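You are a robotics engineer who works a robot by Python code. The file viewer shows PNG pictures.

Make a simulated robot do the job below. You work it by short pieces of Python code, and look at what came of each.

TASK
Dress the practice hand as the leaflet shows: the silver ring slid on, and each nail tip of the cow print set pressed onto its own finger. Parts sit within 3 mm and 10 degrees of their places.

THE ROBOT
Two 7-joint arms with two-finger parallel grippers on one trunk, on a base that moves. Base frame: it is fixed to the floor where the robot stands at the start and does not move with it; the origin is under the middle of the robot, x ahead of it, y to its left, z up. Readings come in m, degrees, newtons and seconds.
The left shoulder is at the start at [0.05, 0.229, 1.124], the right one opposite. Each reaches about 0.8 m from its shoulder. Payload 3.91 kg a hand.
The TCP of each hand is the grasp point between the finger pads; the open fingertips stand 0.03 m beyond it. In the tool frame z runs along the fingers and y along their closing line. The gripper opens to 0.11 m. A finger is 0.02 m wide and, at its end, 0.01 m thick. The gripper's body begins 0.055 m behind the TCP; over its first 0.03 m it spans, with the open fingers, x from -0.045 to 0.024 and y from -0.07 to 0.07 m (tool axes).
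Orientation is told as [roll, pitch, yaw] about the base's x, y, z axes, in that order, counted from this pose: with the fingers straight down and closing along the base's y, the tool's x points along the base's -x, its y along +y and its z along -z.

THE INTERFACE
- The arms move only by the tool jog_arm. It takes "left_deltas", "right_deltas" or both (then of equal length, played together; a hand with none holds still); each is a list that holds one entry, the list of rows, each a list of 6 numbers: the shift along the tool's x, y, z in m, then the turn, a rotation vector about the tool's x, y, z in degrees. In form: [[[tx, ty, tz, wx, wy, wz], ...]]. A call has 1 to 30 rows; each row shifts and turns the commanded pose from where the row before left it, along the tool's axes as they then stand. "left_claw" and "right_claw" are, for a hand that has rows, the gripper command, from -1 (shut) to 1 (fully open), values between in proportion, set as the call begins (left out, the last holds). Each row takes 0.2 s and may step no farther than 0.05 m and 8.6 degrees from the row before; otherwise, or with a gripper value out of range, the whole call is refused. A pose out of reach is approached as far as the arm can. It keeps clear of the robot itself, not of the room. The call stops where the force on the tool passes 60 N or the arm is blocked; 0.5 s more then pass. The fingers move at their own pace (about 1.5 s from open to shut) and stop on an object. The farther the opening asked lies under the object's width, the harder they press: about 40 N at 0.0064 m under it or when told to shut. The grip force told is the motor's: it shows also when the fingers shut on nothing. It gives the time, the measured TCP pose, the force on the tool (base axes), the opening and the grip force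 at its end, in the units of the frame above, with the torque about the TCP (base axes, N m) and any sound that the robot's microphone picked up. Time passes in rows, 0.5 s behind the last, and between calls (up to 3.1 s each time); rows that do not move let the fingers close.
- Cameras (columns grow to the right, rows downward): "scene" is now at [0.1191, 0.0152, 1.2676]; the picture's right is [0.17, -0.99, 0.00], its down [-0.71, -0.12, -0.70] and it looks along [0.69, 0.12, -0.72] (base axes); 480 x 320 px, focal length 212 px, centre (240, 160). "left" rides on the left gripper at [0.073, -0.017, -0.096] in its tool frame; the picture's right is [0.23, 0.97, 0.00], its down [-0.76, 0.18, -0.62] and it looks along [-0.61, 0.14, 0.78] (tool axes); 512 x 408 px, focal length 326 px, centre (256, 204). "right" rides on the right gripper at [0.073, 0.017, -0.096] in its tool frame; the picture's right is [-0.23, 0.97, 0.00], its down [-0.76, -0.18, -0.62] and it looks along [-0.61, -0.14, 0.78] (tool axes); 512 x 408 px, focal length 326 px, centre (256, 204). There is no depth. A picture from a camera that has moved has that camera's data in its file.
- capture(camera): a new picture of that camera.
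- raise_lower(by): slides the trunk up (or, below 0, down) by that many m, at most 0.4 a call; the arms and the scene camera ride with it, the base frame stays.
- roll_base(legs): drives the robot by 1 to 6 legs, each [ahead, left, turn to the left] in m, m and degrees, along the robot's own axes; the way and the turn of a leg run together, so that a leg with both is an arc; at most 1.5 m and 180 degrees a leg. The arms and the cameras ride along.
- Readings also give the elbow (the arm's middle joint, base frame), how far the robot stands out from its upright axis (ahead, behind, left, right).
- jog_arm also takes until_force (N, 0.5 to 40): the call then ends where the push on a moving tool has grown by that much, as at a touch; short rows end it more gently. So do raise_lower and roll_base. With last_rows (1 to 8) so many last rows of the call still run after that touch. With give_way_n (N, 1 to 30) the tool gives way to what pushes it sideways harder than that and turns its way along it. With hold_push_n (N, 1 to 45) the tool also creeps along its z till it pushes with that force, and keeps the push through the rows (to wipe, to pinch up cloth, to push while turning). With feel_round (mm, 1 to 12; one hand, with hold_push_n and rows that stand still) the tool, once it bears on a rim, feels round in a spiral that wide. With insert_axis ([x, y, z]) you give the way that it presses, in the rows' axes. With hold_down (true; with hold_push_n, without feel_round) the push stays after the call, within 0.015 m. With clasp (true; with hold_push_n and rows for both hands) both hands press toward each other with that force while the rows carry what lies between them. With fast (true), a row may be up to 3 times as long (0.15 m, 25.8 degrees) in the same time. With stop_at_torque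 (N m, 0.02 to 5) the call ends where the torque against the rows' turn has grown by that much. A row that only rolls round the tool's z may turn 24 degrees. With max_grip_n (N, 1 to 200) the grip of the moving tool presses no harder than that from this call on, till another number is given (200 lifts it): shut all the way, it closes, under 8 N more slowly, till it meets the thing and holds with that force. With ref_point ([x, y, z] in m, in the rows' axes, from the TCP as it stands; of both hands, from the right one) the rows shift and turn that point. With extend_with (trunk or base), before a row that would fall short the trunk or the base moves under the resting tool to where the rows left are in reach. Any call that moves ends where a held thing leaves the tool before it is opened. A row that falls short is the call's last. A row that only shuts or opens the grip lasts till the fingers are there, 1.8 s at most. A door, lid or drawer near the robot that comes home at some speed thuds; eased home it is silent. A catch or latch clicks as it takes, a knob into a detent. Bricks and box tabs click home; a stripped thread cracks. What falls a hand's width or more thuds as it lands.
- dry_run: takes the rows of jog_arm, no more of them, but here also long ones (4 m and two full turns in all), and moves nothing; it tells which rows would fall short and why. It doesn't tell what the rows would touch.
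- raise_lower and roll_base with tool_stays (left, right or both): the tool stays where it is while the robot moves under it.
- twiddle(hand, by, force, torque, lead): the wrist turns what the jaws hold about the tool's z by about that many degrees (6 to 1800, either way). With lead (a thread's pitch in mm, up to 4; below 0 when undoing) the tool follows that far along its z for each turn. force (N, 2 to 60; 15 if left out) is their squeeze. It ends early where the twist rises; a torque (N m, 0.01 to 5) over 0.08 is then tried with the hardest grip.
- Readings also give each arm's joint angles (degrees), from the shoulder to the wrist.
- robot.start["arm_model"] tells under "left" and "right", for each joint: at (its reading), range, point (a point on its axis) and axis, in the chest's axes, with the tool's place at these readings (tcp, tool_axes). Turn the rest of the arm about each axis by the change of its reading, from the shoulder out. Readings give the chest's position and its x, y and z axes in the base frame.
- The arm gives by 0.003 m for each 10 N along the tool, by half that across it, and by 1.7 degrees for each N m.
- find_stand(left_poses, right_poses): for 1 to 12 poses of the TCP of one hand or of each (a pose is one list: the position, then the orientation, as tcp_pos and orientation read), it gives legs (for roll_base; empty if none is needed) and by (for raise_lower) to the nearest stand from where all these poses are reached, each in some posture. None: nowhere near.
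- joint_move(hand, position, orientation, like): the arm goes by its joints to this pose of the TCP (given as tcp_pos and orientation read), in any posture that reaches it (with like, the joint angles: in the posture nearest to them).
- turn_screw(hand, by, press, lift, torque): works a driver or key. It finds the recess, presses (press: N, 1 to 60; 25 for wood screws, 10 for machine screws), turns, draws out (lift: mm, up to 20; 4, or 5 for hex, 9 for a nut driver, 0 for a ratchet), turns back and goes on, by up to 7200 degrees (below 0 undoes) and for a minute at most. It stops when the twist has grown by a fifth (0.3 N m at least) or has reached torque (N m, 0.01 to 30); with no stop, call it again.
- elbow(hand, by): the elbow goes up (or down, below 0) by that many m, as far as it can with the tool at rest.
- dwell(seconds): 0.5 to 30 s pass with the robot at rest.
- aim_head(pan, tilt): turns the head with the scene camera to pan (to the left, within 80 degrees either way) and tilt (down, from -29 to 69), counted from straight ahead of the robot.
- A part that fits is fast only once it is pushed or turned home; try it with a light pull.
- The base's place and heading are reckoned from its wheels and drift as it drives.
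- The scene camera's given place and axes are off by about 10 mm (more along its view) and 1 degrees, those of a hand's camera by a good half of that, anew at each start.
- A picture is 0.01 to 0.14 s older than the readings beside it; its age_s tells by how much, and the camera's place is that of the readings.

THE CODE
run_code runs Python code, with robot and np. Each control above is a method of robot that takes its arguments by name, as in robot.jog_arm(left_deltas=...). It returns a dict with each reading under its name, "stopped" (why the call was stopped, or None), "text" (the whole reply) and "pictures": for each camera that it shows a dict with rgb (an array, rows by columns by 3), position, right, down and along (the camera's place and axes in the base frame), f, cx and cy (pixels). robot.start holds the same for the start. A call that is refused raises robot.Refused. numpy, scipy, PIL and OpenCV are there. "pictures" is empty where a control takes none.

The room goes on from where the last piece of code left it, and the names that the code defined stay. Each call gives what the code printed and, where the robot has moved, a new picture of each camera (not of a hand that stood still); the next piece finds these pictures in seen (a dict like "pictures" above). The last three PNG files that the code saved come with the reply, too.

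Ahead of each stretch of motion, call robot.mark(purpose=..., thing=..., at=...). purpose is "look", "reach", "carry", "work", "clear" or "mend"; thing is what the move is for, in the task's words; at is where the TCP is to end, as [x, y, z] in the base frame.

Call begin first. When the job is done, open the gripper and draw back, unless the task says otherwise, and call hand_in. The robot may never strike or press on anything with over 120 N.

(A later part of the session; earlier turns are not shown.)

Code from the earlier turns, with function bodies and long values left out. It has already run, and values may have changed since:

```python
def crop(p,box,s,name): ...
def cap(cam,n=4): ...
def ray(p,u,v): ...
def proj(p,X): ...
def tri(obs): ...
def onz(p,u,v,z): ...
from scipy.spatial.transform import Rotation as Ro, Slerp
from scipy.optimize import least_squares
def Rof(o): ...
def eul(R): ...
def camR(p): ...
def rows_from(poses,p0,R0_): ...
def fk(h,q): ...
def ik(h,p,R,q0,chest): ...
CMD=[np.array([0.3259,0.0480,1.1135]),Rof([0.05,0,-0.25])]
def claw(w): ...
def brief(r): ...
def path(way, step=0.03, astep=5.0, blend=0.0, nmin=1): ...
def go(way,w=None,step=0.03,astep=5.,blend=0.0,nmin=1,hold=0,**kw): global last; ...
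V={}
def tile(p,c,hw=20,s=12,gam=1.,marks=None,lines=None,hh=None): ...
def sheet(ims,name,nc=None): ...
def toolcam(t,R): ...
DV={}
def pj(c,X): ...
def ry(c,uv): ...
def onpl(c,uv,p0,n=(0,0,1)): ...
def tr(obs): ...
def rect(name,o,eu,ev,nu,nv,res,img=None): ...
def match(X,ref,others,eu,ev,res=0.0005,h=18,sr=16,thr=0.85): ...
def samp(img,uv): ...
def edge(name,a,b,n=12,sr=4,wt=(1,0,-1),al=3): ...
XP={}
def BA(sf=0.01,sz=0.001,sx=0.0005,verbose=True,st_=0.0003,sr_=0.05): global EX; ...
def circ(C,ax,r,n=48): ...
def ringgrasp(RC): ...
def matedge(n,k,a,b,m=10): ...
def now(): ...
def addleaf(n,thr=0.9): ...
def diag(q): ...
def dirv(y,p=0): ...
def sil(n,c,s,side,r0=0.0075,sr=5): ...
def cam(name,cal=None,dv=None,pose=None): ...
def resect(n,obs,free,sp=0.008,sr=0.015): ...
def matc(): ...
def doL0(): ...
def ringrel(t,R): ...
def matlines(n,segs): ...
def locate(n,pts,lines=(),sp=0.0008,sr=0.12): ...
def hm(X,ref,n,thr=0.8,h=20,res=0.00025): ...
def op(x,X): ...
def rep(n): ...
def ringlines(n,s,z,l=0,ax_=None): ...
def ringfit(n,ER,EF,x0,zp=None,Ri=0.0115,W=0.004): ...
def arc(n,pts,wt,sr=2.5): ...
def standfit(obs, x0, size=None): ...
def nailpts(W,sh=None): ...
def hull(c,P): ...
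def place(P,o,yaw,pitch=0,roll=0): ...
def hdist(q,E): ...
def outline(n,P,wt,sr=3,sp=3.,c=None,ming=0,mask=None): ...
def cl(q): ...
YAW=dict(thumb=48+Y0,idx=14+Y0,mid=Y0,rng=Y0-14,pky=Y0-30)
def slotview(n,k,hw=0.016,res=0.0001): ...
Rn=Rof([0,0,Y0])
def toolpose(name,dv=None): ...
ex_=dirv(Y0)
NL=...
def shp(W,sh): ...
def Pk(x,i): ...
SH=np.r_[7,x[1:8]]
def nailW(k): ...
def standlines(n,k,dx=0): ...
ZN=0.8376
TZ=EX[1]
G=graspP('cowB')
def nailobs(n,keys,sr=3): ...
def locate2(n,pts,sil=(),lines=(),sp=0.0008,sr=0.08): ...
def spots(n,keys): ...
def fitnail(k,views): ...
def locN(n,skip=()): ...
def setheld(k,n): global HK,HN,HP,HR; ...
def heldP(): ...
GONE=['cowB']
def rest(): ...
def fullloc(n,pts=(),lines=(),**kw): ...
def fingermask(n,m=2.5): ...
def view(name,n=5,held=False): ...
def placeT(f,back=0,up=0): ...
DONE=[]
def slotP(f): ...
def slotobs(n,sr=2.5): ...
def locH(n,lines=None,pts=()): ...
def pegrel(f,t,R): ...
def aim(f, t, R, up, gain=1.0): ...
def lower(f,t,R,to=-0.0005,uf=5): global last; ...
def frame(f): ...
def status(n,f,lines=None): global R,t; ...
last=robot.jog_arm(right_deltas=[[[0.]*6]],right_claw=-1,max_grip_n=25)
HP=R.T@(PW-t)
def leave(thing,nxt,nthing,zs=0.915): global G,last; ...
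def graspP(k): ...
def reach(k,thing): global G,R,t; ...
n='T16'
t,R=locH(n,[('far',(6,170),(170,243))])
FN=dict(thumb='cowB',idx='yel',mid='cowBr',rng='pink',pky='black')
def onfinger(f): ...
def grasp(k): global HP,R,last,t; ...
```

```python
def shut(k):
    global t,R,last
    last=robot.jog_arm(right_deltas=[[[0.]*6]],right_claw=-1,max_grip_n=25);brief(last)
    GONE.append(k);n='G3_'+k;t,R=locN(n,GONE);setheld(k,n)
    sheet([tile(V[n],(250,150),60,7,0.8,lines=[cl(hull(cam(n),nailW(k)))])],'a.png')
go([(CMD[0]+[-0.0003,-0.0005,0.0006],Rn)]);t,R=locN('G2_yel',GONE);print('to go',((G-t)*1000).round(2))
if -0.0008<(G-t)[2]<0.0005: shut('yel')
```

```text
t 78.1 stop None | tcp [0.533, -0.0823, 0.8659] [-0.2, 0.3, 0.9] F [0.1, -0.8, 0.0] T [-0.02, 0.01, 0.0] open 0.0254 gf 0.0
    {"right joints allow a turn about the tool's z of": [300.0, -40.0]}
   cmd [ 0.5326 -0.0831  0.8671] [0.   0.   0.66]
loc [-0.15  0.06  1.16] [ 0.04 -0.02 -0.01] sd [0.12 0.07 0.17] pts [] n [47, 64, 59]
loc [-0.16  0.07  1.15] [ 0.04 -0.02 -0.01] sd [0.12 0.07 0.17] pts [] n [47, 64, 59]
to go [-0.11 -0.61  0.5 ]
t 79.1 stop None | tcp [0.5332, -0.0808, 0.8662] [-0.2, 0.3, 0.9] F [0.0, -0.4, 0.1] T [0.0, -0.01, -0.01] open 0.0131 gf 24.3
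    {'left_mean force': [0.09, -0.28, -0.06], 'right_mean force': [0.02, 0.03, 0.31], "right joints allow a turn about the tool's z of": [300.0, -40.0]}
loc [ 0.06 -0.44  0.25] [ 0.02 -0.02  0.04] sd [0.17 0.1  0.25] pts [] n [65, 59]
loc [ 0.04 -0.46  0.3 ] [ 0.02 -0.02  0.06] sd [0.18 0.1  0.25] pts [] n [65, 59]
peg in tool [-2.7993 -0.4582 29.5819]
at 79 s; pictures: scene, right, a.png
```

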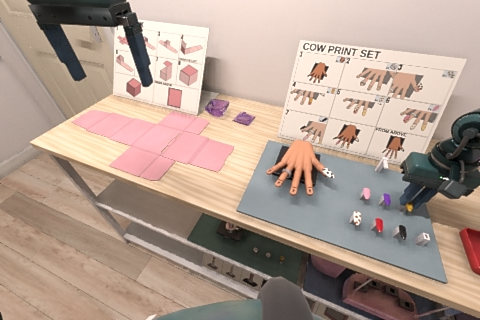

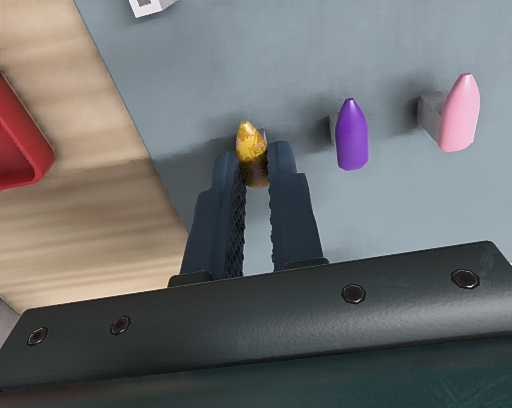

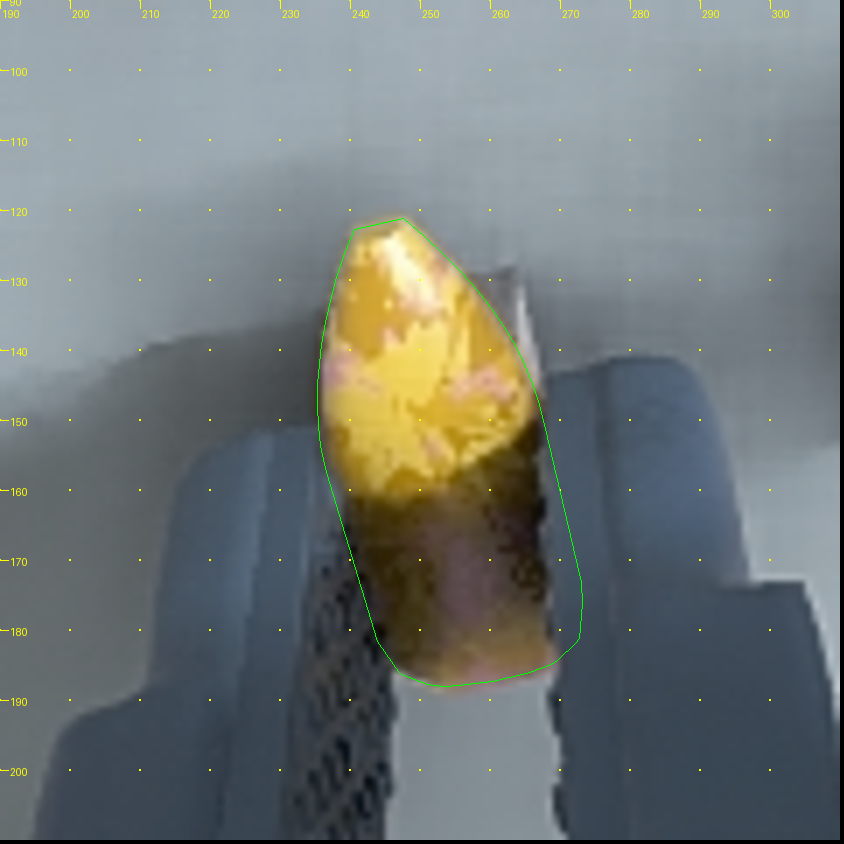

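```python
def carry(f,thing,zs=0.906):
    global last,t,R
    HP[1]=0.0001
    c0=CMD[0].copy();e,Re=placeT(f,0,0.007);robot.mark(purpose='carry',thing=thing,at=e.tolist())
    ps=[(c0+[0,0,d/1000],CMD[1]) for d in (1,3.5,8,16)];keep=list(CMD);CMD[0]=ps[-1][0]
    sl=Slerp([0,1],Ro.from_matrix([CMD[1],Re]))
    ps+=path([(np.r_[(c0*.9+e*.1)[:2],zs-0.004],sl(.1).as_matrix()),(np.r_[(c0*.1+e*.9)[:2],zs],Re),(e,Re)],step=0.026,astep=5,blend=0.8)
    last=robot.jog_arm(right_deltas=[rows_from(ps,*keep)]);brief(last);CMD[0],CMD[1]=ps[-1]
    status('C_'+f,f)
HP[2]=0.0294
carry('idx','gold nail tip')
```

```text
t 82.7 stop None | tcp [0.4634, 0.1379, 0.8941] [0.0, 0.3, 15.1] F [0.2, -0.4, 0.5] T [-0.02, 0.02, 0.02] open 0.013 gf 24.5
    {"right joints allow a turn about the tool's z of": [290.0, -50.0]}
F(along,lat,up) [ 0.1 -0.4  0.5] T [-0.01  0.02  0.02]
loc [0.65 1.15 0.26] [ 0.04  0.05 -0.15] sd [0.1 0.1 0.1] pts [] n [42, 42, 42, 19, 13]
loc [0.71 1.42 0.23] [-0.02  0.06 -0.16] sd [0.1 0.1 0.1] pts [] n [42, 42, 42, 20, 13]
loc [0.71 1.43 0.23] [-0.02  0.06 -0.16] sd [0.11 0.1  0.1 ] pts [] n [42, 42, 42, 20, 13]
[array([ 0.4,  0.3, -0. , -0.2,  0.2, -0.1,  0.1,  0.1,  0.2,  0.2,  0.2,  0.3,  0.4,  0.2]), array([-0. ,  0.2,  0.2,  0. , -0.1,  0. ,  0. ,  0.2,  0. , -0.1,  0.1, -0. , -0. ,  0.1]), array([ 0. ,  0. ,  0. ,  0. ,  0.1,  0. ,  0. , -0.2, -0.1, -0. , -0.1, -0.1, -0.2, -0.2])]
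peg-slot along,lat,up [-1.4   0.71  7.73] ang [ 0.12 -0.   -0.03]
at 83 s; pictures: scene, right, a.png
```

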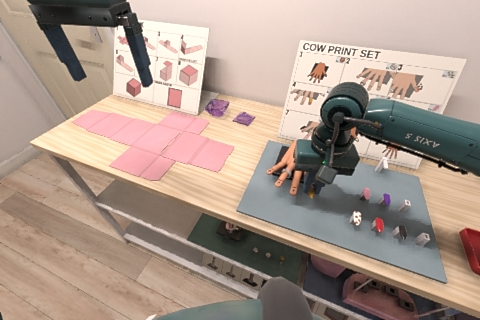

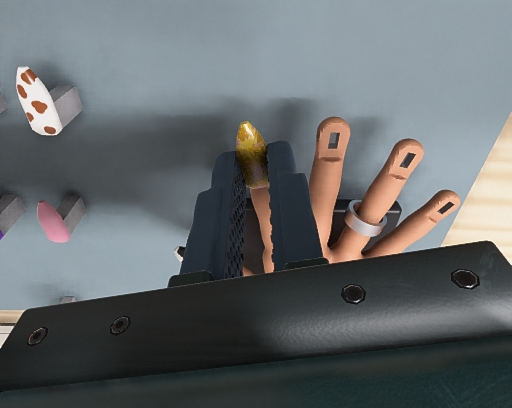

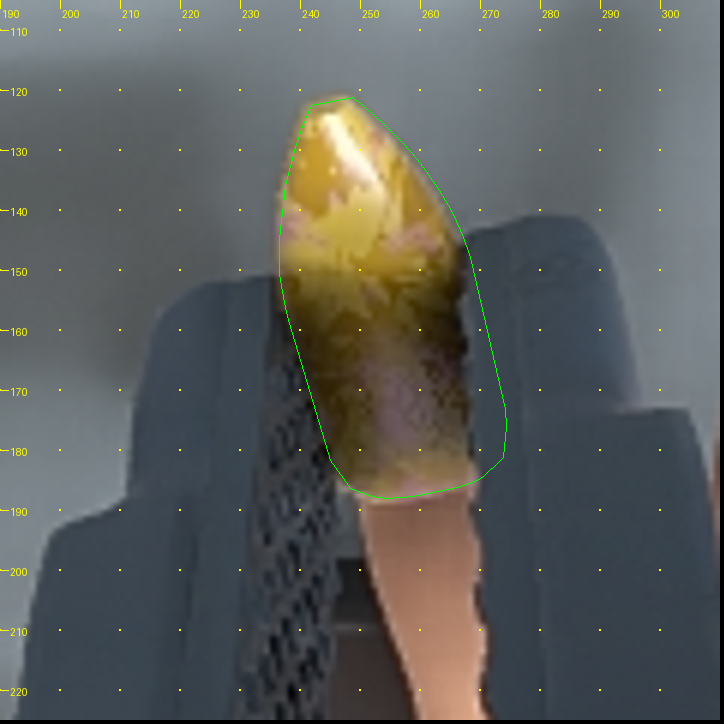

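```python
HP[1]=-0.0001
def insert(f,thing):
    global t,R,last,Z0
    Fr=frame(f);e,Re=aim(f,t,R,0.0057,0.85)
    robot.mark(purpose='carry',thing=thing,at=placeT(f)[0].tolist())
    go([(e,Re)],step=0.002);status('A_'+f,f)
    d=Fr@(t+R@HP-XP[f])
    if np.abs(d[:2]).max()>0.0009: print('off');return False
    e,Re=aim(f,t,R,0.0003);e[:2]=CMD[0][:2]+(e-CMD[0])[:2]*0.7;Z0=e[2]
    robot.mark(purpose='work',thing=thing,at=placeT(f)[0].tolist())
    go([(np.r_[e[:2],CMD[0][2]-0.0005],CMD[1]),(e,CMD[1])],step=0.0015,hold=2);status('B_'+f,f)
    return (t+R@HP-XP[f])[2]<0.003
insert('idx','gold nail tip')
```

```text
t 83.3 stop None | tcp [0.4654, 0.1386, 0.8915] [-0.5, 0.2, 14.9] F [-1.1, -0.6, 1.0] T [0.0, -0.01, 0.0] open 0.013 gf 24.9
    {"right joints allow a turn about the tool's z of": [290.0, -50.0]}
   cmd [0.4659 0.1378 0.8913] [-0.24  0.26 14.98]
F(along,lat,up) [-1.2 -0.3  1. ] T [-0.   -0.01  0.  ]
loc [0.3  1.2  0.11] [-0.03  0.06 -0.09] sd [0.1  0.1  0.09] pts [] n [42, 42, 42, 20, 14]
loc [0.29 1.28 0.09] [-0.04  0.06 -0.08] sd [0.1  0.1  0.09] pts [] n [42, 42, 42, 20, 14]
loc [0.3  1.29 0.08] [-0.05  0.07 -0.08] sd [0.1  0.1  0.09] pts [] n [42, 42, 42, 20, 14]
[array([ 0.1,  0.1,  0.1, -0.1,  0. , -0.1,  0.1, -0.1, -0.1,  0. ,  0.4,  0.2,  0.4,  0.2]), array([-0. ,  0.1,  0.2,  0. ,  0. , -0.1, -0.1,  0.1,  0.2, -0.1,  0.1, -0. , -0.1, -0.2]), array([-0. , -0. ,  0.1,  0.1,  0.1, -0. , -0.1, -0.2, -0.2,  0. , -0.1, -0.2, -0.2, -0.3])]
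peg-slot along,lat,up [0.72 0.35 5.59] ang [-0.35 -0.03 -0.1 ]
t 84.8 stop None | tcp [0.4651, 0.1399, 0.8887] [-0.2, 0.3, 15.0] F [-1.9, 1.7, 5.0] T [0.05, 0.04, 0.03] open 0.013 gf 24.7
    {'left_mean force': [-0.31, -0.07, 0.4], 'right_mean force': [-1.49, 1.61, 5.05], "right joints allow a turn about the tool's z of": [290.0, -50.0]}
   cmd [0.4656 0.1373 0.886 ] [-0.24  0.26 14.98]
F(along,lat,up) [-1.   1.9  5. ] T [0.06 0.03 0.03]
loc [0.17 0.53 0.1 ] [-0.    0.03 -0.08] sd [0.09 0.09 0.09] pts [] n [42, 42, 42, 20, 14]
loc [0.15 0.52 0.11] [-0.01  0.03 -0.09] sd [0.09 0.09 0.09] pts [] n [42, 42, 42, 20, 14]
loc [0.14 0.53 0.11] [-0.01  0.02 -0.09] sd [0.09 0.09 0.09] pts [] n [42, 42, 42, 20, 14]
[array([ 0.5,  0.4,  0.1,  0.1, -0.1,  0.2, -0.1,  0.1,  0.1,  0.1, -0. ,  0.3,  0.2,  0.3]), array([-0.2, -0.1,  0.2,  0.1,  0.1,  0.1, -0. ,  0.2,  0.1,  0.1,  0.1, -0.1, -0.1,  0. ]), array([ 0. ,  0. , -0.1, -0.1, -0. , -0.1, -0.1, -0.2, -0.1, -0. , -0.1, -0.1, -0.2, -0.1])]
peg-slot along,lat,up [0.16 0.27 2.77] ang [-0.11 -0.02 -0.02]
at 85 s; pictures: scene, right, a.png
```

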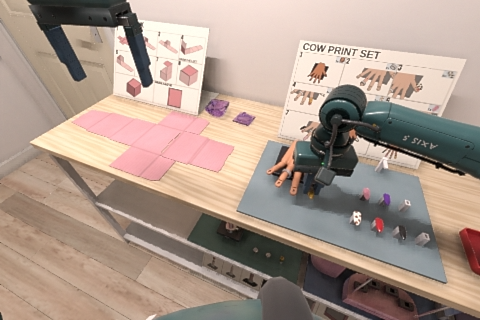

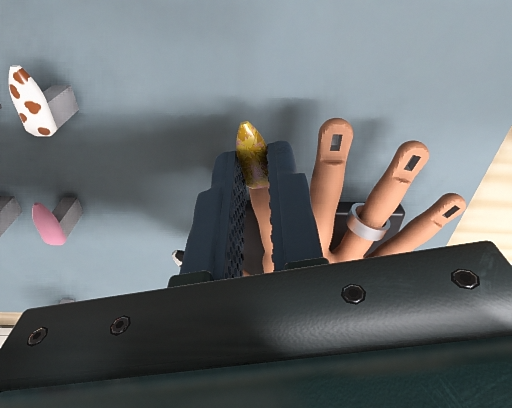

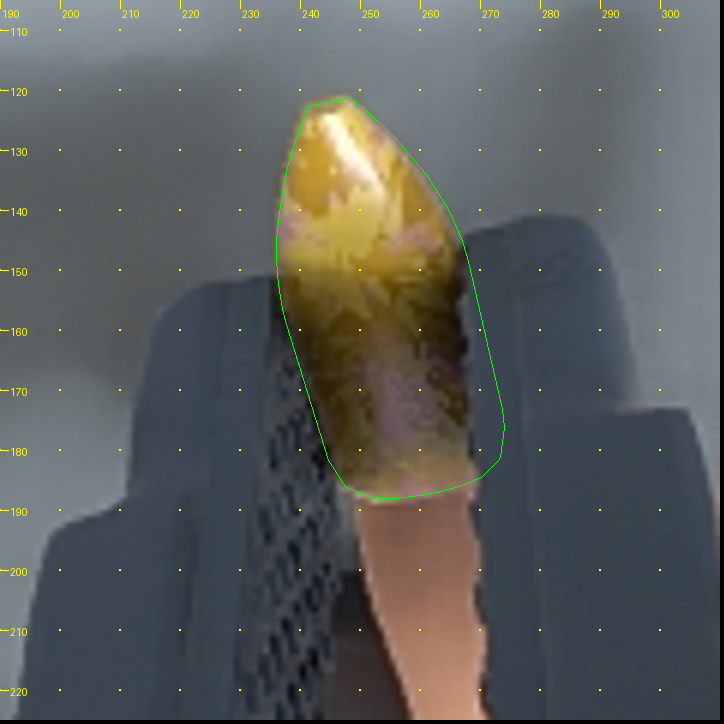

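```python
def press(f,dz=0.0085):
    Fr=frame(f);Fm=np.array(last['right_mean force']);sh=np.clip(Fm*[1,1,0]*0.00035,-0.001,0.001)
    go([(CMD[0]+sh-[0,0,0.001],CMD[1]),(np.r_[(CMD[0]+sh-0.0005*Fr[0])[:2],Z0-dz],CMD[1])],step=0.002,hold=2);status('P_'+f,f)
press('idx')
```

```text
t 86.5 stop None | tcp [0.4635, 0.1395, 0.886] [-0.4, 0.0, 14.9] F [-5.6, -3.6, 18.1] T [-0.07, -0.05, 0.03] open 0.013 gf 24.7
    {'left_mean force': [-0.16, 0.12, 0.05], 'right_mean force': [-4.52, -3.5, 17.54], "right joints allow a turn about the tool's z of": [290.0, -50.0]}
   cmd [0.4646 0.1378 0.8775] [-0.24  0.26 14.98]
F(along,lat,up) [-5.3 -2.2 17.5] T [-0.08 -0.03  0.03]
loc [0.64 0.59 0.84] [ 0.09  0.29 -0.47] sd [0.14 0.1  0.1 ] pts [] n [24, 36, 42, 20, 13]
loc [1.17 0.67 1.06] [ 0.09  0.72 -0.49] sd [0.13 0.11 0.1 ] pts [] n [42, 42, 42, 20, 14]
loc [1.2  0.68 1.06] [ 0.09  0.73 -0.49] sd [0.13 0.1  0.1 ] pts [] n [42, 42, 42, 20, 14]
[array([ 1. ,  1. ,  1. ,  0.2,  0.5,  0.2,  0.3, -0.6, -0.5, -0.5, -0.1, -0. , -0.2, -0. ]), array([ 0.3, -0. ,  0.3, -0.3, -0.3, -0.3, -0.3,  0.1, -0.1, -0.2,  0.3, -0.1,  0.1, -0. ]), array([-0.5, -0.5, -0.5,  0.2, -0. ,  0.1, -0. ,  0.3,  0.4,  0.5, -0.2, -0.1, -0.2, -0.2])]
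peg-slot along,lat,up [0.03 0.64 0.4 ] ang [-0.08  0.45 -0.43]
at 87 s; pictures: scene, right, a.png
```

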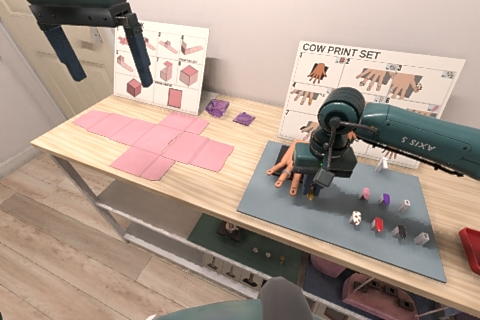

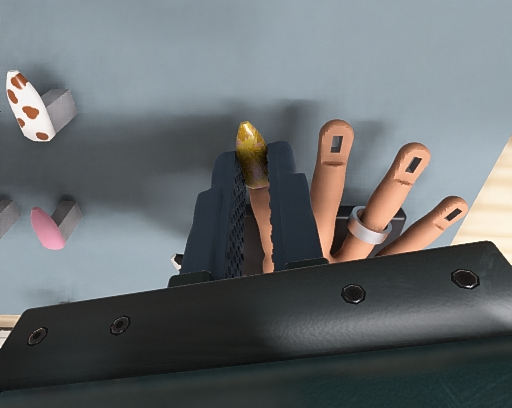

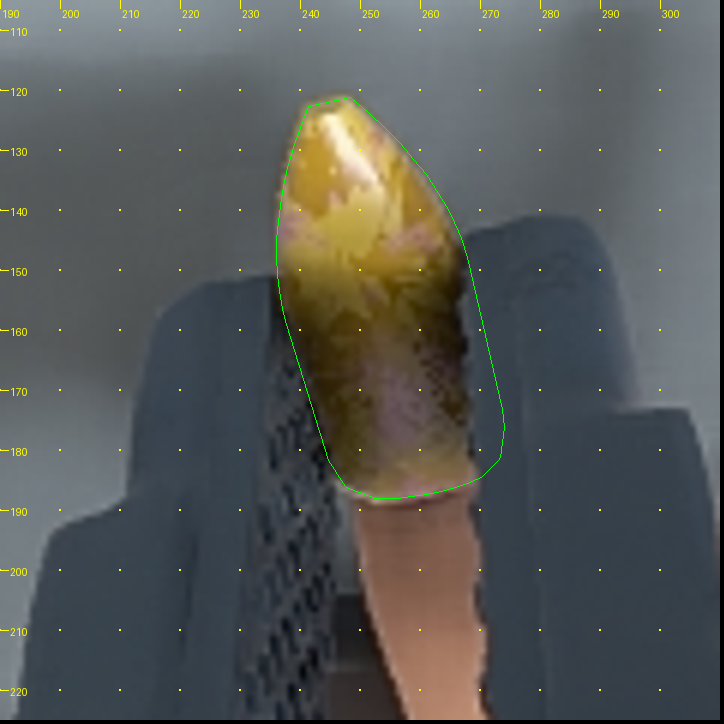

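```python
def handcheck(n,lines):
    for it in range(2): t,R=locate2(n,[],nailobs(n,rest()),matlines(n,lines))
    c=cam(n);keep=DV[n].copy();so=slotobs(n,4);piv=np.array([0.53,0.175,0.807])
    def T(x,P): return (P-piv)@Ro.from_rotvec(x[:3]).as_matrix().T+piv+np.r_[x[3:],0]
    s=least_squares(lambda x:np.concatenate([hdist(pj(c,T(x,P)),E)/.8 for P,E in so]+[x[:3]/[.003,.05,.01],x[3:]/0.0005]),np.zeros(5),x_scale=1e-3,loss='soft_l1')
    print(n,'hand rot',np.degrees(s.x[:3]).round(2),'shift',(s.x[3:]*1000).round(2),'peg z',((t+R@HP)[2]-XP['idx'][2])*1000,'rel',((t+R@HP)-T(s.x,XP['idx']))*1000)
for n in ['B_idx','P_idx']: handcheck(n,[('left',(505,140),(450,235))])
sheet([tile(V[n],(380,200),60,6,0.7) for n in ['B_idx','P_idx']],'a.png')
```

```text
loc [-0.14  0.43  0.01] [ 0.   -0.01 -0.03] sd [0.19 0.21 0.15] pts [] n [60, 40]
loc [-0.15  0.44  0.  ] [-0.   -0.01 -0.02] sd [0.19 0.21 0.15] pts [] n [60, 40]
B_idx hand rot [ 0.03 -0.07  0.07] shift [-0.29  0.  ] peg z 2.6631831745548284 rel [0.1278 0.3118 2.7605]
loc [-0.63  0.27  0.26] [ 0.04  0.03 -0.  ] sd [0.2  0.22 0.15] pts [] n [59, 40]
loc [-0.65  0.28  0.26] [0.03 0.03 0.  ] sd [0.2  0.22 0.15] pts [] n [60, 40]
P_idx hand rot [-0.05 -1.38  0.25] shift [-0.13  0.11] peg z -0.35909903567743484 rel [-0.4795  0.3421  1.1295]
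at 87 s; pictures: a.png
```

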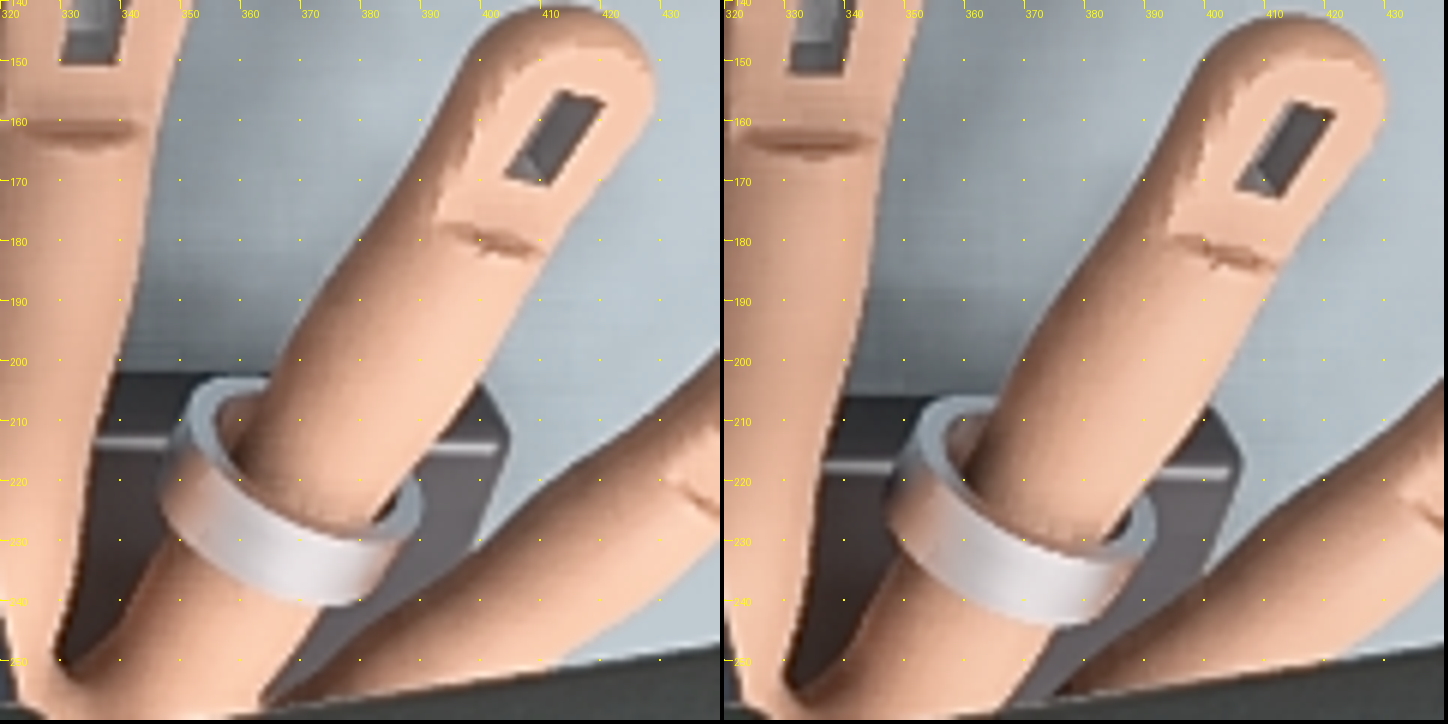

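```python
robot.mark(purpose='mend',thing='gold nail tip',at=placeT('idx')[0].tolist())
go([(np.r_[CMD[0][:2],Z0+0.0003],CMD[1])],step=0.0018,hold=2);status('U_idx','idx')
handcheck('U_idx',[('left',(505,140),(450,235))])
```

```text
t 88.2 stop None | tcp [0.4638, 0.1401, 0.8866] [-0.2, 0.4, 15.0] F [-0.8, 0.2, 2.6] T [0.07, -0.02, 0.0] open 0.013 gf 24.6
    {'left_mean force': [-0.06, -0.53, -0.23], 'right_mean force': [-0.11, 0.55, 2.34], "right joints allow a turn about the tool's z of": [290.0, -50.0]}
   cmd [0.4646 0.1378 0.8863] [-0.24  0.26 14.98]
F(along,lat,up) [0.  0.6 2.3] T [ 0.06 -0.04  0.  ]
loc [0.83 0.39 1.03] [-0.    0.01 -0.15] sd [0.09 0.09 0.09] pts [] n [42, 42, 42, 20, 14]
loc [0.98 0.4  1.05] [ 0.    0.02 -0.11] sd [0.1  0.09 0.09] pts [] n [42, 42, 42, 20, 14]
loc [0.98 0.4  1.04] [-0.    0.02 -0.12] sd [0.09 0.09 0.09] pts [] n [42, 42, 42, 20, 14]
[array([ 0.4,  0.3,  0.3,  0.1, -0. ,  0.1, -0. ,  0.2,  0.2,  0.2,  0.4,  0.2,  0.5,  0.1]), array([ 0.1, -0.1, -0. , -0.1, -0. , -0. ,  0.1,  0.2,  0. ,  0.1,  0.1, -0.4, -0.1, -0.2]), array([-0. , -0. , -0. , -0. , -0. , -0.1, -0.1, -0.2, -0.3, -0.1,  0. ,  0. , -0.2, -0.1])]
peg-slot along,lat,up [0.09 0.25 1.13] ang [-0.14  0.13 -0.06]
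loc [0.63 0.31 0.97] [ 0.   -0.01 -0.01] sd [0.2  0.21 0.15] pts [] n [60, 40]
loc [0.63 0.31 0.97] [ 0.   -0.01 -0.01] sd [0.2  0.21 0.15] pts [] n [60, 40]
U_idx hand rot [ 0.01 -0.03  0.13] shift [-0.41  0.02] peg z 1.0550569491369899 rel [0.0293 0.3137 1.0912]
at 88 s; pictures: scene, a.png
```

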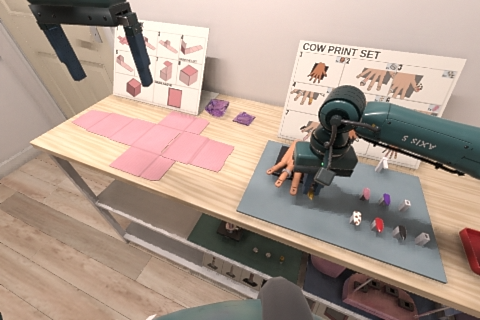

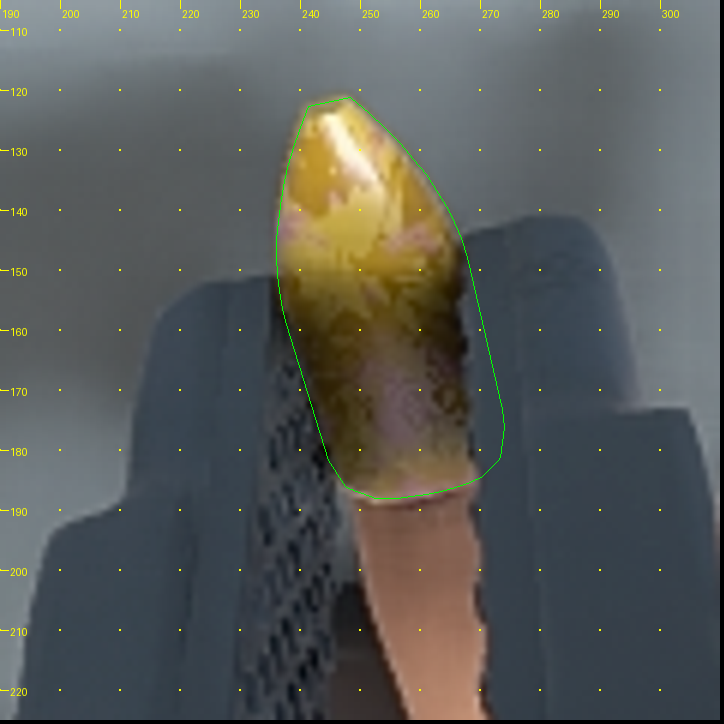

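```python
Fr=frame('idx')
robot.mark(purpose='work',thing='gold nail tip',at=placeT('idx')[0].tolist())
go([(CMD[0]-[0,0,0.0048]-0.0008*Fr[0]-0.0006*Fr[1],CMD[1])],step=0.0016,hold=3);status('P2_idx','idx')
handcheck('P2_idx',[('left',(505,140),(450,235))])
```

```text
t 89.7 stop None | tcp [0.4635, 0.1399, 0.8864] [-0.1, -0.1, 15.0] F [0.1, 0.0, 11.5] T [0.08, -0.06, 0.01] open 0.013 gf 24.6
    {'left_mean force': [0.01, 0.12, 0.02], 'right_mean force': [0.29, 0.14, 11.71], "right joints allow a turn about the tool's z of": [290.0, -50.0]}
   cmd [0.4639 0.137  0.8815] [-0.24  0.26 14.98]
F(along,lat,up) [ 0.3  0.1 11.7] T [ 0.06 -0.08  0.01]
loc [1.12 0.31 0.18] [ 0.04  0.05 -0.17] sd [0.09 0.09 0.09] pts [] n [42, 42, 42, 20, 14]
loc [1.23 0.32 0.14] [ 0.02  0.06 -0.15] sd [0.1  0.09 0.09] pts [] n [42, 42, 42, 20, 14]
loc [1.24 0.33 0.15] [ 0.03  0.06 -0.15] sd [0.1  0.09 0.09] pts [] n [42, 42, 42, 20, 14]
[array([0.3, 0.4, 0.4, 0.1, 0. , 0.1, 0.1, 0.1, 0.2, 0.1, 0.3, 0.1, 0.4, 0.1]), array([ 0.1, -0.1,  0. ,  0. ,  0. ,  0. , -0.1,  0.1, -0. ,  0.2,  0.2, -0.1, -0.1, -0. ]), array([ 0. ,  0. , -0.1, -0.1,  0. ,  0. , -0.1, -0.2, -0.3, -0.1, -0.2, -0. , -0.2, -0.1])]
peg-slot along,lat,up [0.1 0.3 1. ] ang [ 0.   -0.22 -0.05]
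loc [0.67 0.28 0.02] [0.   0.01 0.01] sd [0.2  0.21 0.15] pts [] n [59, 40]
loc [0.67 0.28 0.02] [0.   0.01 0.01] sd [0.2  0.21 0.15] pts [] n [59, 40]
P2_idx hand rot [-0.01 -0.18  0.19] shift [-0.46  0.16] peg z 0.8786450502714649 rel [-0.0332  0.3052  1.0701]
at 90 s; pictures: scene, a.png
```

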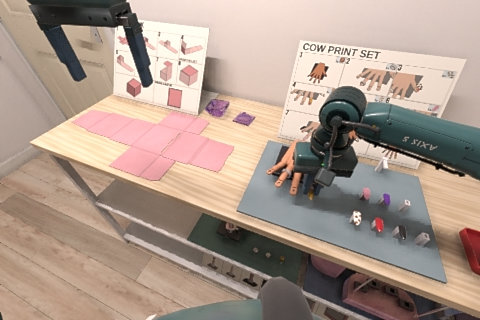

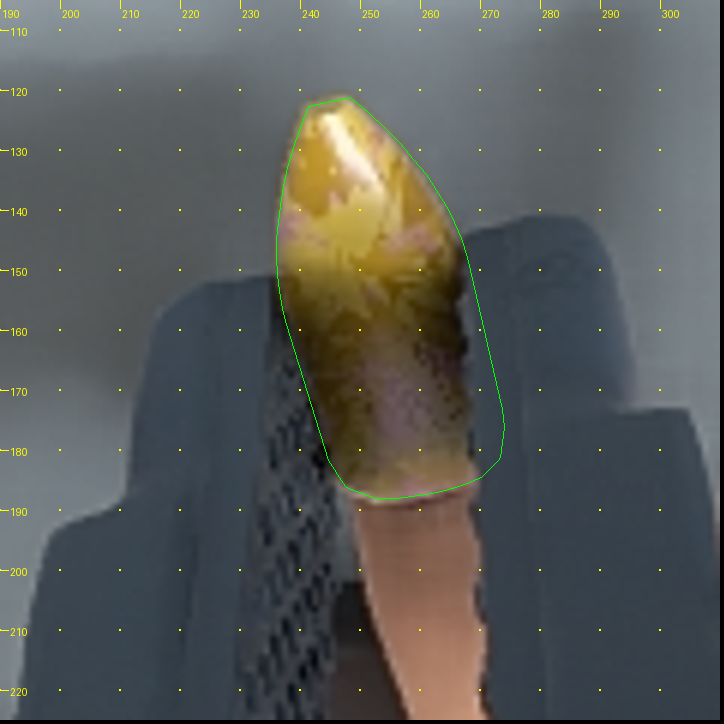

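```python
tU,RU=toolpose('U_idx');PW=tU+RU@HP
e=np.r_[(CMD[0]+0.0008*Fr[0]+0.0007*Fr[1])[:2],Z0+0.0011]
robot.mark(purpose='mend',thing='gold nail tip',at=(e+[0,0,0.0013]).tolist())
go([(e,CMD[1])],step=0.0025)
ps=[(e,CMD[1])]*2+[(e+[0,0,0.0013],CMD[1])]
last=robot.jog_arm(right_deltas=[rows_from(ps,*CMD)],right_claw=claw(0.018));brief(last);CMD[0]=ps[-1][0]
status('O_idx','idx')
```

```text
t 90.5 stop None | tcp [0.4638, 0.1401, 0.8866] [-0.2, 0.4, 15.0] F [0.6, 0.3, 0.9] T [0.05, -0.06, -0.02] open 0.013 gf 24.6
    {"right joints allow a turn about the tool's z of": [290.0, -50.0]}
   cmd [0.4645 0.1379 0.8871] [-0.24  0.26 14.98]
t 91.6 stop None | tcp [0.4636, 0.1395, 0.8883] [-0.2, 0.4, 15.0] F [-0.2, 0.3, -0.6] T [-0.03, -0.01, 0.01] open 0.0178 gf 0.0
    {"right joints allow a turn about the tool's z of": [290.0, -50.0]}
F(along,lat,up) [-0.1  0.3 -0.6] T [-0.03 -0.    0.01]
loc [0.5  0.71 0.08] [-0.04  0.04 -0.1 ] sd [0.09 0.1  0.09] pts [] n [42, 42, 42, 20, 14]
loc [0.49 0.71 0.09] [-0.04  0.05 -0.1 ] sd [0.1  0.1  0.09] pts [] n [42, 42, 42, 20, 14]
loc [0.49 0.71 0.08] [-0.04  0.05 -0.1 ] sd [0.1  0.1  0.09] pts [] n [42, 42, 42, 20, 14]
[array([ 0.3,  0.3,  0.3, -0. ,  0.2,  0.1, -0.1,  0.1,  0.2,  0.2,  0.2,  0.5,  0.2,  0.3]), array([ 0. ,  0. ,  0.1, -0.1,  0. ,  0. ,  0. ,  0.3, -0. , -0. ,  0.1, -0.1,  0. , -0.1]), array([ 0.1,  0. ,  0. ,  0. ,  0.1,  0. ,  0. , -0.2, -0.2, -0. , -0. , -0.1, -0.2, -0.3])]
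peg-slot along,lat,up [-0.06  0.27  2.3 ] ang [-0.14  0.17 -0.03]
at 92 s; pictures: scene, right, a.png
```

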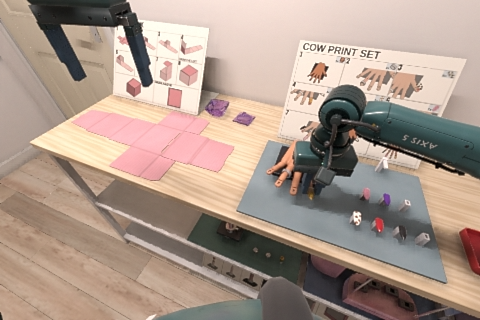

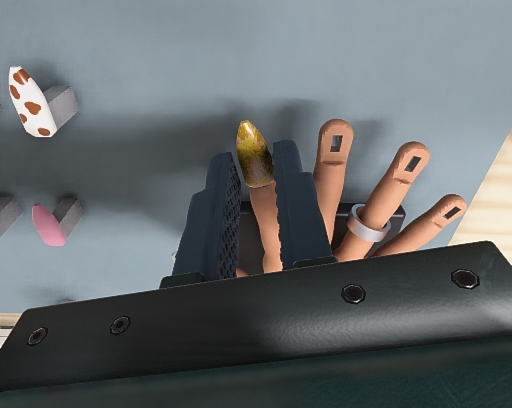

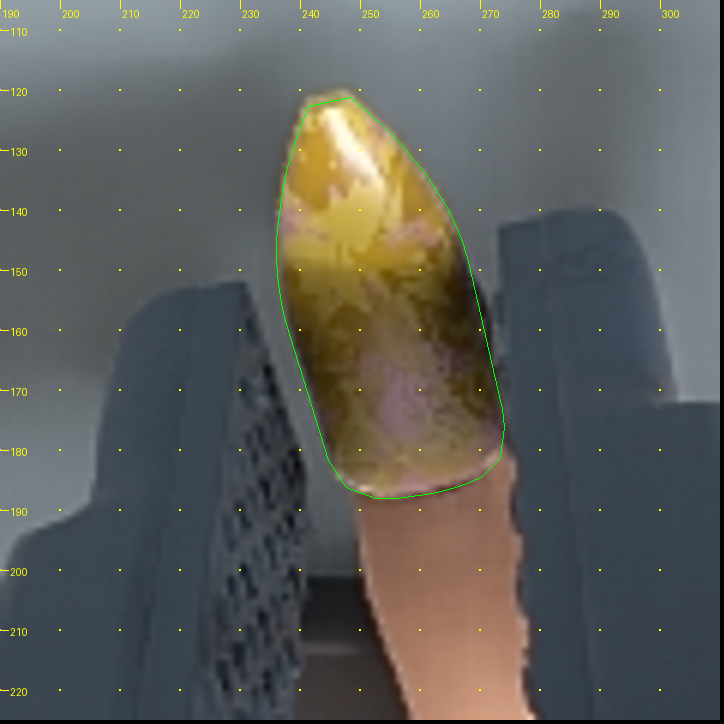

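```python
HP=R.T@(PW-t);print(HP*1000);ZF=CMD[0].copy()
robot.mark(purpose='work',thing='gold nail tip',at=placeT('idx')[0].tolist())
last=robot.jog_arm(right_deltas=[[[0.]*6]],right_claw=-1,max_grip_n=20);brief(last)
if last['right_opening']>0.012:
    go([(CMD[0]-[0,0,0.0062]-0.0007*Fr[0]-0.0007*Fr[1],CMD[1])],step=0.0016,hold=3)
status('P3_idx','idx')
handcheck('P3_idx',[('left',(505,140),(450,235))])
```

```text
[-2.6048 -0.0983 30.6416]
t 92.6 stop None | tcp [0.4636, 0.1394, 0.8884] [-0.1, 0.4, 15.0] F [0.3, 0.5, -0.6] T [0.0, -0.04, 0.02] open 0.0134 gf 19.6
    {'left_mean force': [0.1, -0.08, -0.06], 'right_mean force': [-0.04, 0.1, -0.2], "right joints allow a turn about the tool's z of": [290.0, -50.0]}
t 94.3 stop None | tcp [0.4631, 0.1386, 0.8878] [0.1, 0.1, 15.1] F [1.1, 1.3, 10.3] T [0.03, -0.01, 0.01] open 0.0133 gf 19.2
    {'left_mean force': [0.31, -0.12, -0.04], 'right_mean force': [0.66, 0.38, 9.16], "right joints allow a turn about the tool's z of": [290.0, -50.0], 'heard': 'snap'}
   cmd [0.464  0.137  0.8822] [-0.24  0.26 14.98]
F(along,lat,up) [0.7 0.2 9.2] T [ 0.03 -0.02  0.01]
loc [ 0.56  0.54 -0.65] [-0.03  0.05 -0.11] sd [0.1  0.09 0.09] pts [] n [42, 42, 42, 20, 14]
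loc [ 0.6   0.58 -0.69] [-0.04  0.02 -0.1 ] sd [0.09 0.1  0.09] pts [] n [42, 42, 42, 20, 14]
loc [ 0.6   0.58 -0.69] [-0.04  0.02 -0.1 ] sd [0.09 0.1  0.09] pts [] n [42, 42, 42, 20, 14]
[array([ 0.3,  0.3,  0.4,  0.1, -0.1,  0.2, -0. ,  0.2,  0.2,  0.3,  0.2,  0.3,  0.4,  0.3]), array([ 0.1,  0.2, -0.1, -0. , -0.1, -0. , -0. ,  0. ,  0.2,  0.2,  0.1, -0.2, -0.1, -0.2]), array([ 0.1, -0. , -0. ,  0.1,  0. ,  0. , -0.1, -0.2, -0.2, -0.1, -0.2, -0. , -0.1, -0.2])]
peg-slot along,lat,up [-0.61  0.18 -0.11] ang [ 0.11 -0.22  0.01]
loc [ 0.33  0.48 -0.78] [-0.03 -0.01 -0.01] sd [0.2  0.22 0.15] pts [] n [59, 40]
loc [ 0.32  0.48 -0.77] [-0.03 -0.01 -0.01] sd [0.2  0.22 0.15] pts [] n [59, 40]
P3_idx hand rot [ 0.04 -0.05  0.12] shift [-0.29  0.07] peg z -0.18202594582072962 rel [-0.653   0.0316 -0.105 ]
at 94 s; pictures: scene, right, a.png
```

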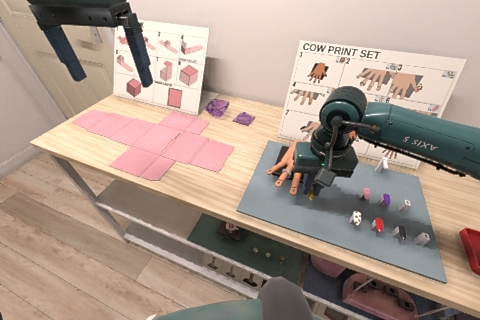

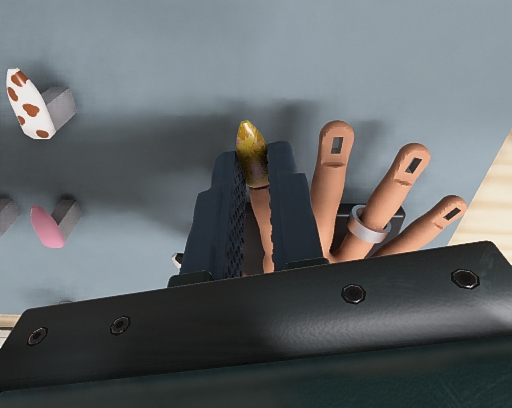

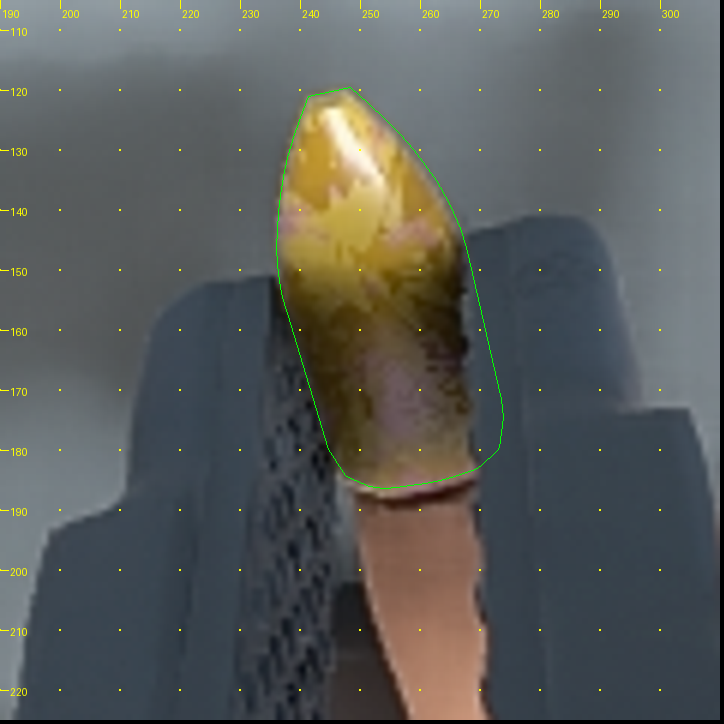

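```python
def pull(f,zhome):
    Fr=frame(f)
    go([(np.r_[(CMD[0]+0.0004*Fr[0]+0.0005*Fr[1])[:2],zhome+0.0017],CMD[1])],step=0.003,hold=2);status('L_'+f,f)
    return 'heard' not in last and (t+R@HP-XP[f])[2]<0.0006
def graspP(k): return np.r_[NL[k][:2]/1000,ZN+0.0015+TZ]-0.0028*ex_
if pull('idx',ZF[2]-0.0012):
    leave('gold nail tip','cowBr','');DONE.append('idx')
    n='D_idx';view(n);t,R=locH(n)
    sheet([tile(V[n],(256,150),50,8,lines=[cl(hull(cam(n),onfinger('idx')))])],'a.png')
    reach('cowBr','brown cow print nail tip')
```

```text
t 95.9 stop None | tcp [0.4633, 0.1388, 0.888] [-0.2, 0.5, 15.1] F [0.7, 0.5, -1.2] T [0.05, 0.01, 0.0] open 0.0133 gf 19.8
    {'left_mean force': [-0.03, 0.12, -0.07], 'right_mean force': [-0.13, 0.66, -0.31], "right joints allow a turn about the tool's z of": [290.0, -50.0]}
   cmd [0.4643 0.1376 0.8889] [-0.24  0.26 14.98]
F(along,lat,up) [ 0.   0.7 -0.3] T [ 0.05 -0.    0.  ]
loc [0.81 0.76 0.23] [ 0.01  0.04 -0.15] sd [0.09 0.09 0.09] pts [] n [42, 42, 42, 20, 14]
loc [0.84 0.77 0.21] [ 0.    0.02 -0.13] sd [0.1  0.09 0.09] pts [] n [42, 42, 42, 20, 14]
loc [0.84 0.77 0.21] [ 0.    0.02 -0.13] sd [0.1  0.09 0.09] pts [] n [42, 42, 42, 20, 14]
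[array([ 0.2,  0.2,  0.2,  0.1, -0.1,  0.2,  0. ,  0.2,  0.3,  0.3,  0.2,  0.3,  0.4,  0.2]), array([ 0.1,  0. , -0.1, -0. , -0. , -0. , -0. , -0. , -0. ,  0.3,  0.1,  0. , -0.2, -0.1]), array([ 0.1,  0.1,  0. , -0. , -0.1, -0. , -0.2, -0.2, -0.2, -0.2,  0. , -0.2, -0.1, -0.2])]
peg-slot along,lat,up [-0.6   0.19 -0.03] ang [-0.11  0.23 -0.04]
t 98.2 stop None | tcp [0.4641, 0.1392, 0.9037] [-0.2, 0.5, 15.1] F [0.4, -0.1, 0.6] T [-0.02, -0.02, -0.01] open 0.0262 gf 0.1
    {"right joints allow a turn about the tool's z of": [290.0, -50.0]}
loc [0.6  0.79 0.13] [-0.04  0.04 -0.14] sd [0.11 0.12 0.11] pts [] n [42, 42, 42, 18, 13, 5]
loc [0.61 0.8  0.1 ] [-0.04  0.03 -0.13] sd [0.11 0.11 0.11] pts [] n [42, 42, 42, 19, 13, 4]
loc [0.62 0.8  0.11] [-0.04  0.04 -0.12] sd [0.11 0.11 0.11] pts [] n [42, 42, 42, 18, 13, 4]
[array([ 0.3,  0.3,  0.3, -0. , -0.1, -0. ,  0.1,  0.2,  0.2,  0.2,  0.1,  0.3,  0.1,  0.3]), array([-0. ,  0.2, -0.1,  0.1, -0. , -0. , -0. , -0.1,  0. ,  0.2,  0.2,  0. ,  0.2,  0. ]), array([-0. , -0. , -0. ,  0.1,  0. ,  0. ,  0.1, -0.3, -0.3,  0. , -0.1, -0.1, -0.3, -0.2])]
t 99.9 stop None | tcp [0.4534, 0.0296, 0.8765] [0.0, 0.2, 0.7] F [0.2, -0.1, -0.2] T [-0.03, 0.02, 0.02] open 0.0262 gf 0.0
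    {"right joints allow a turn about the tool's z of": [280.0, -60.0]}
   cmd [0.4516 0.0277 0.8764] [0.   0.   0.66]
loc [-0.98  0.55  0.44] [-0.01  0.01 -0.04] sd [0.14 0.09 0.21] pts [] n [47, 41, 24, 45]
loc [-1.03  0.56  0.44] [-0.01  0.02 -0.04] sd [0.15 0.09 0.22] pts [] n [46, 39, 24, 44]
to go [-0.07 -0.26 -7.89] [-0.01  0.14  0.67]
at 100 s; pictures: scene, right, a.png
```

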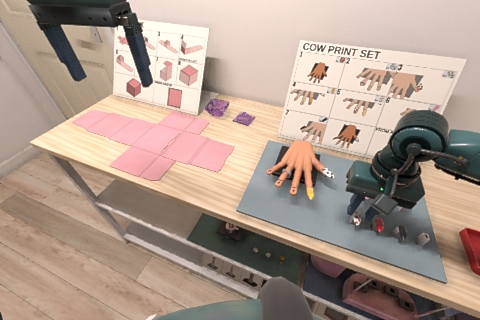

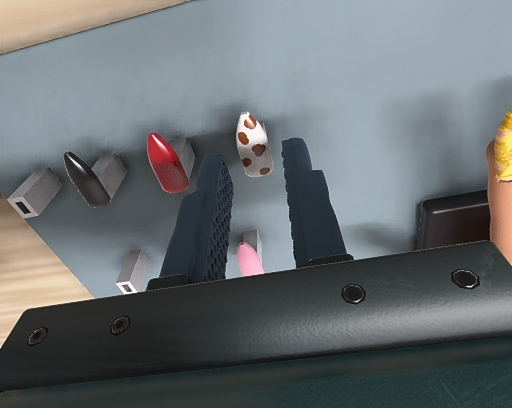

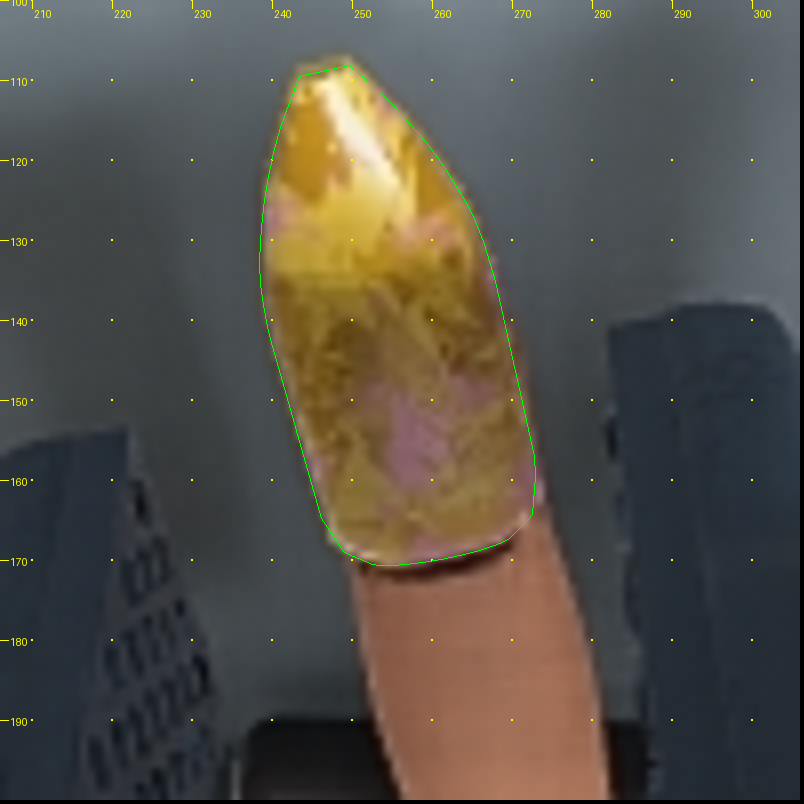

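```python
def shut(k):
    global t,R,last
    last=robot.jog_arm(right_deltas=[[[0.]*6]],right_claw=-1,max_grip_n=20);brief(last)
    GONE.append(k);n='G3_'+k;t,R=locN(n,GONE);setheld(k,n)
    sheet([tile(V[n],(250,150),60,7,0.8,lines=[cl(hull(cam(n),nailW(k)))])],'a.png')
def grasp(k):
    global t,R
    go([(CMD[0]+(G-t)-[0,0,0.0004],Rn)],step=0.005)
    t,R=locN('G2_'+k,GONE);print('to go',((G-t)*1000).round(2),eul(R).round(2))
    if abs(G-t)[2]<0.00045 and abs(G-t)[1]<0.001 and abs(G-t)[0]<0.0015: shut(k)
grasp('cowBr')
```

```text
t 100.6 stop None | tcp [0.4522, 0.0294, 0.868] [-0.1, 0.2, 0.8] F [0.1, 0.3, -0.4] T [0.0, 0.0, 0.01] open 0.0262 gf 0.0
    {"right joints allow a turn about the tool's z of": [280.0, -60.0]}
   cmd [0.4516 0.0274 0.8681] [0.   0.   0.66]
loc [-0.55  0.39  0.18] [ 0.01  0.01 -0.05] sd [0.15 0.09 0.2 ] pts [] n [48, 40, 18, 41]
loc [-0.63  0.43  0.24] [ 0.01  0.   -0.02] sd [0.14 0.09 0.2 ] pts [] n [46, 41, 17, 40]
to go [0.41 0.09 0.1 ] [-0.1   0.17  0.73]
t 101.9 stop None | tcp [0.4522, 0.0297, 0.868] [-0.1, 0.2, 0.8] F [0.1, -0.1, 0.0] T [0.0, 0.03, 0.03] open 0.0136 gf 19.1
    {'left_mean force': [0.11, -0.1, 0.0], 'right_mean force': [-0.03, -0.04, -0.16], "right joints allow a turn about the tool's z of": [280.0, -60.0]}
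loc [-0.44  0.14 -0.16] [-0.01 -0.   -0.01] sd [0.2  0.18 0.32] pts [] n [45, 8, 51]
loc [-0.47  0.19 -0.08] [-0. -0. -0.] sd [0.2  0.18 0.32] pts [] n [46, 7, 50]
peg in tool [-3.1733  0.073  30.3361]
at 102 s; pictures: scene, right, a.png
```

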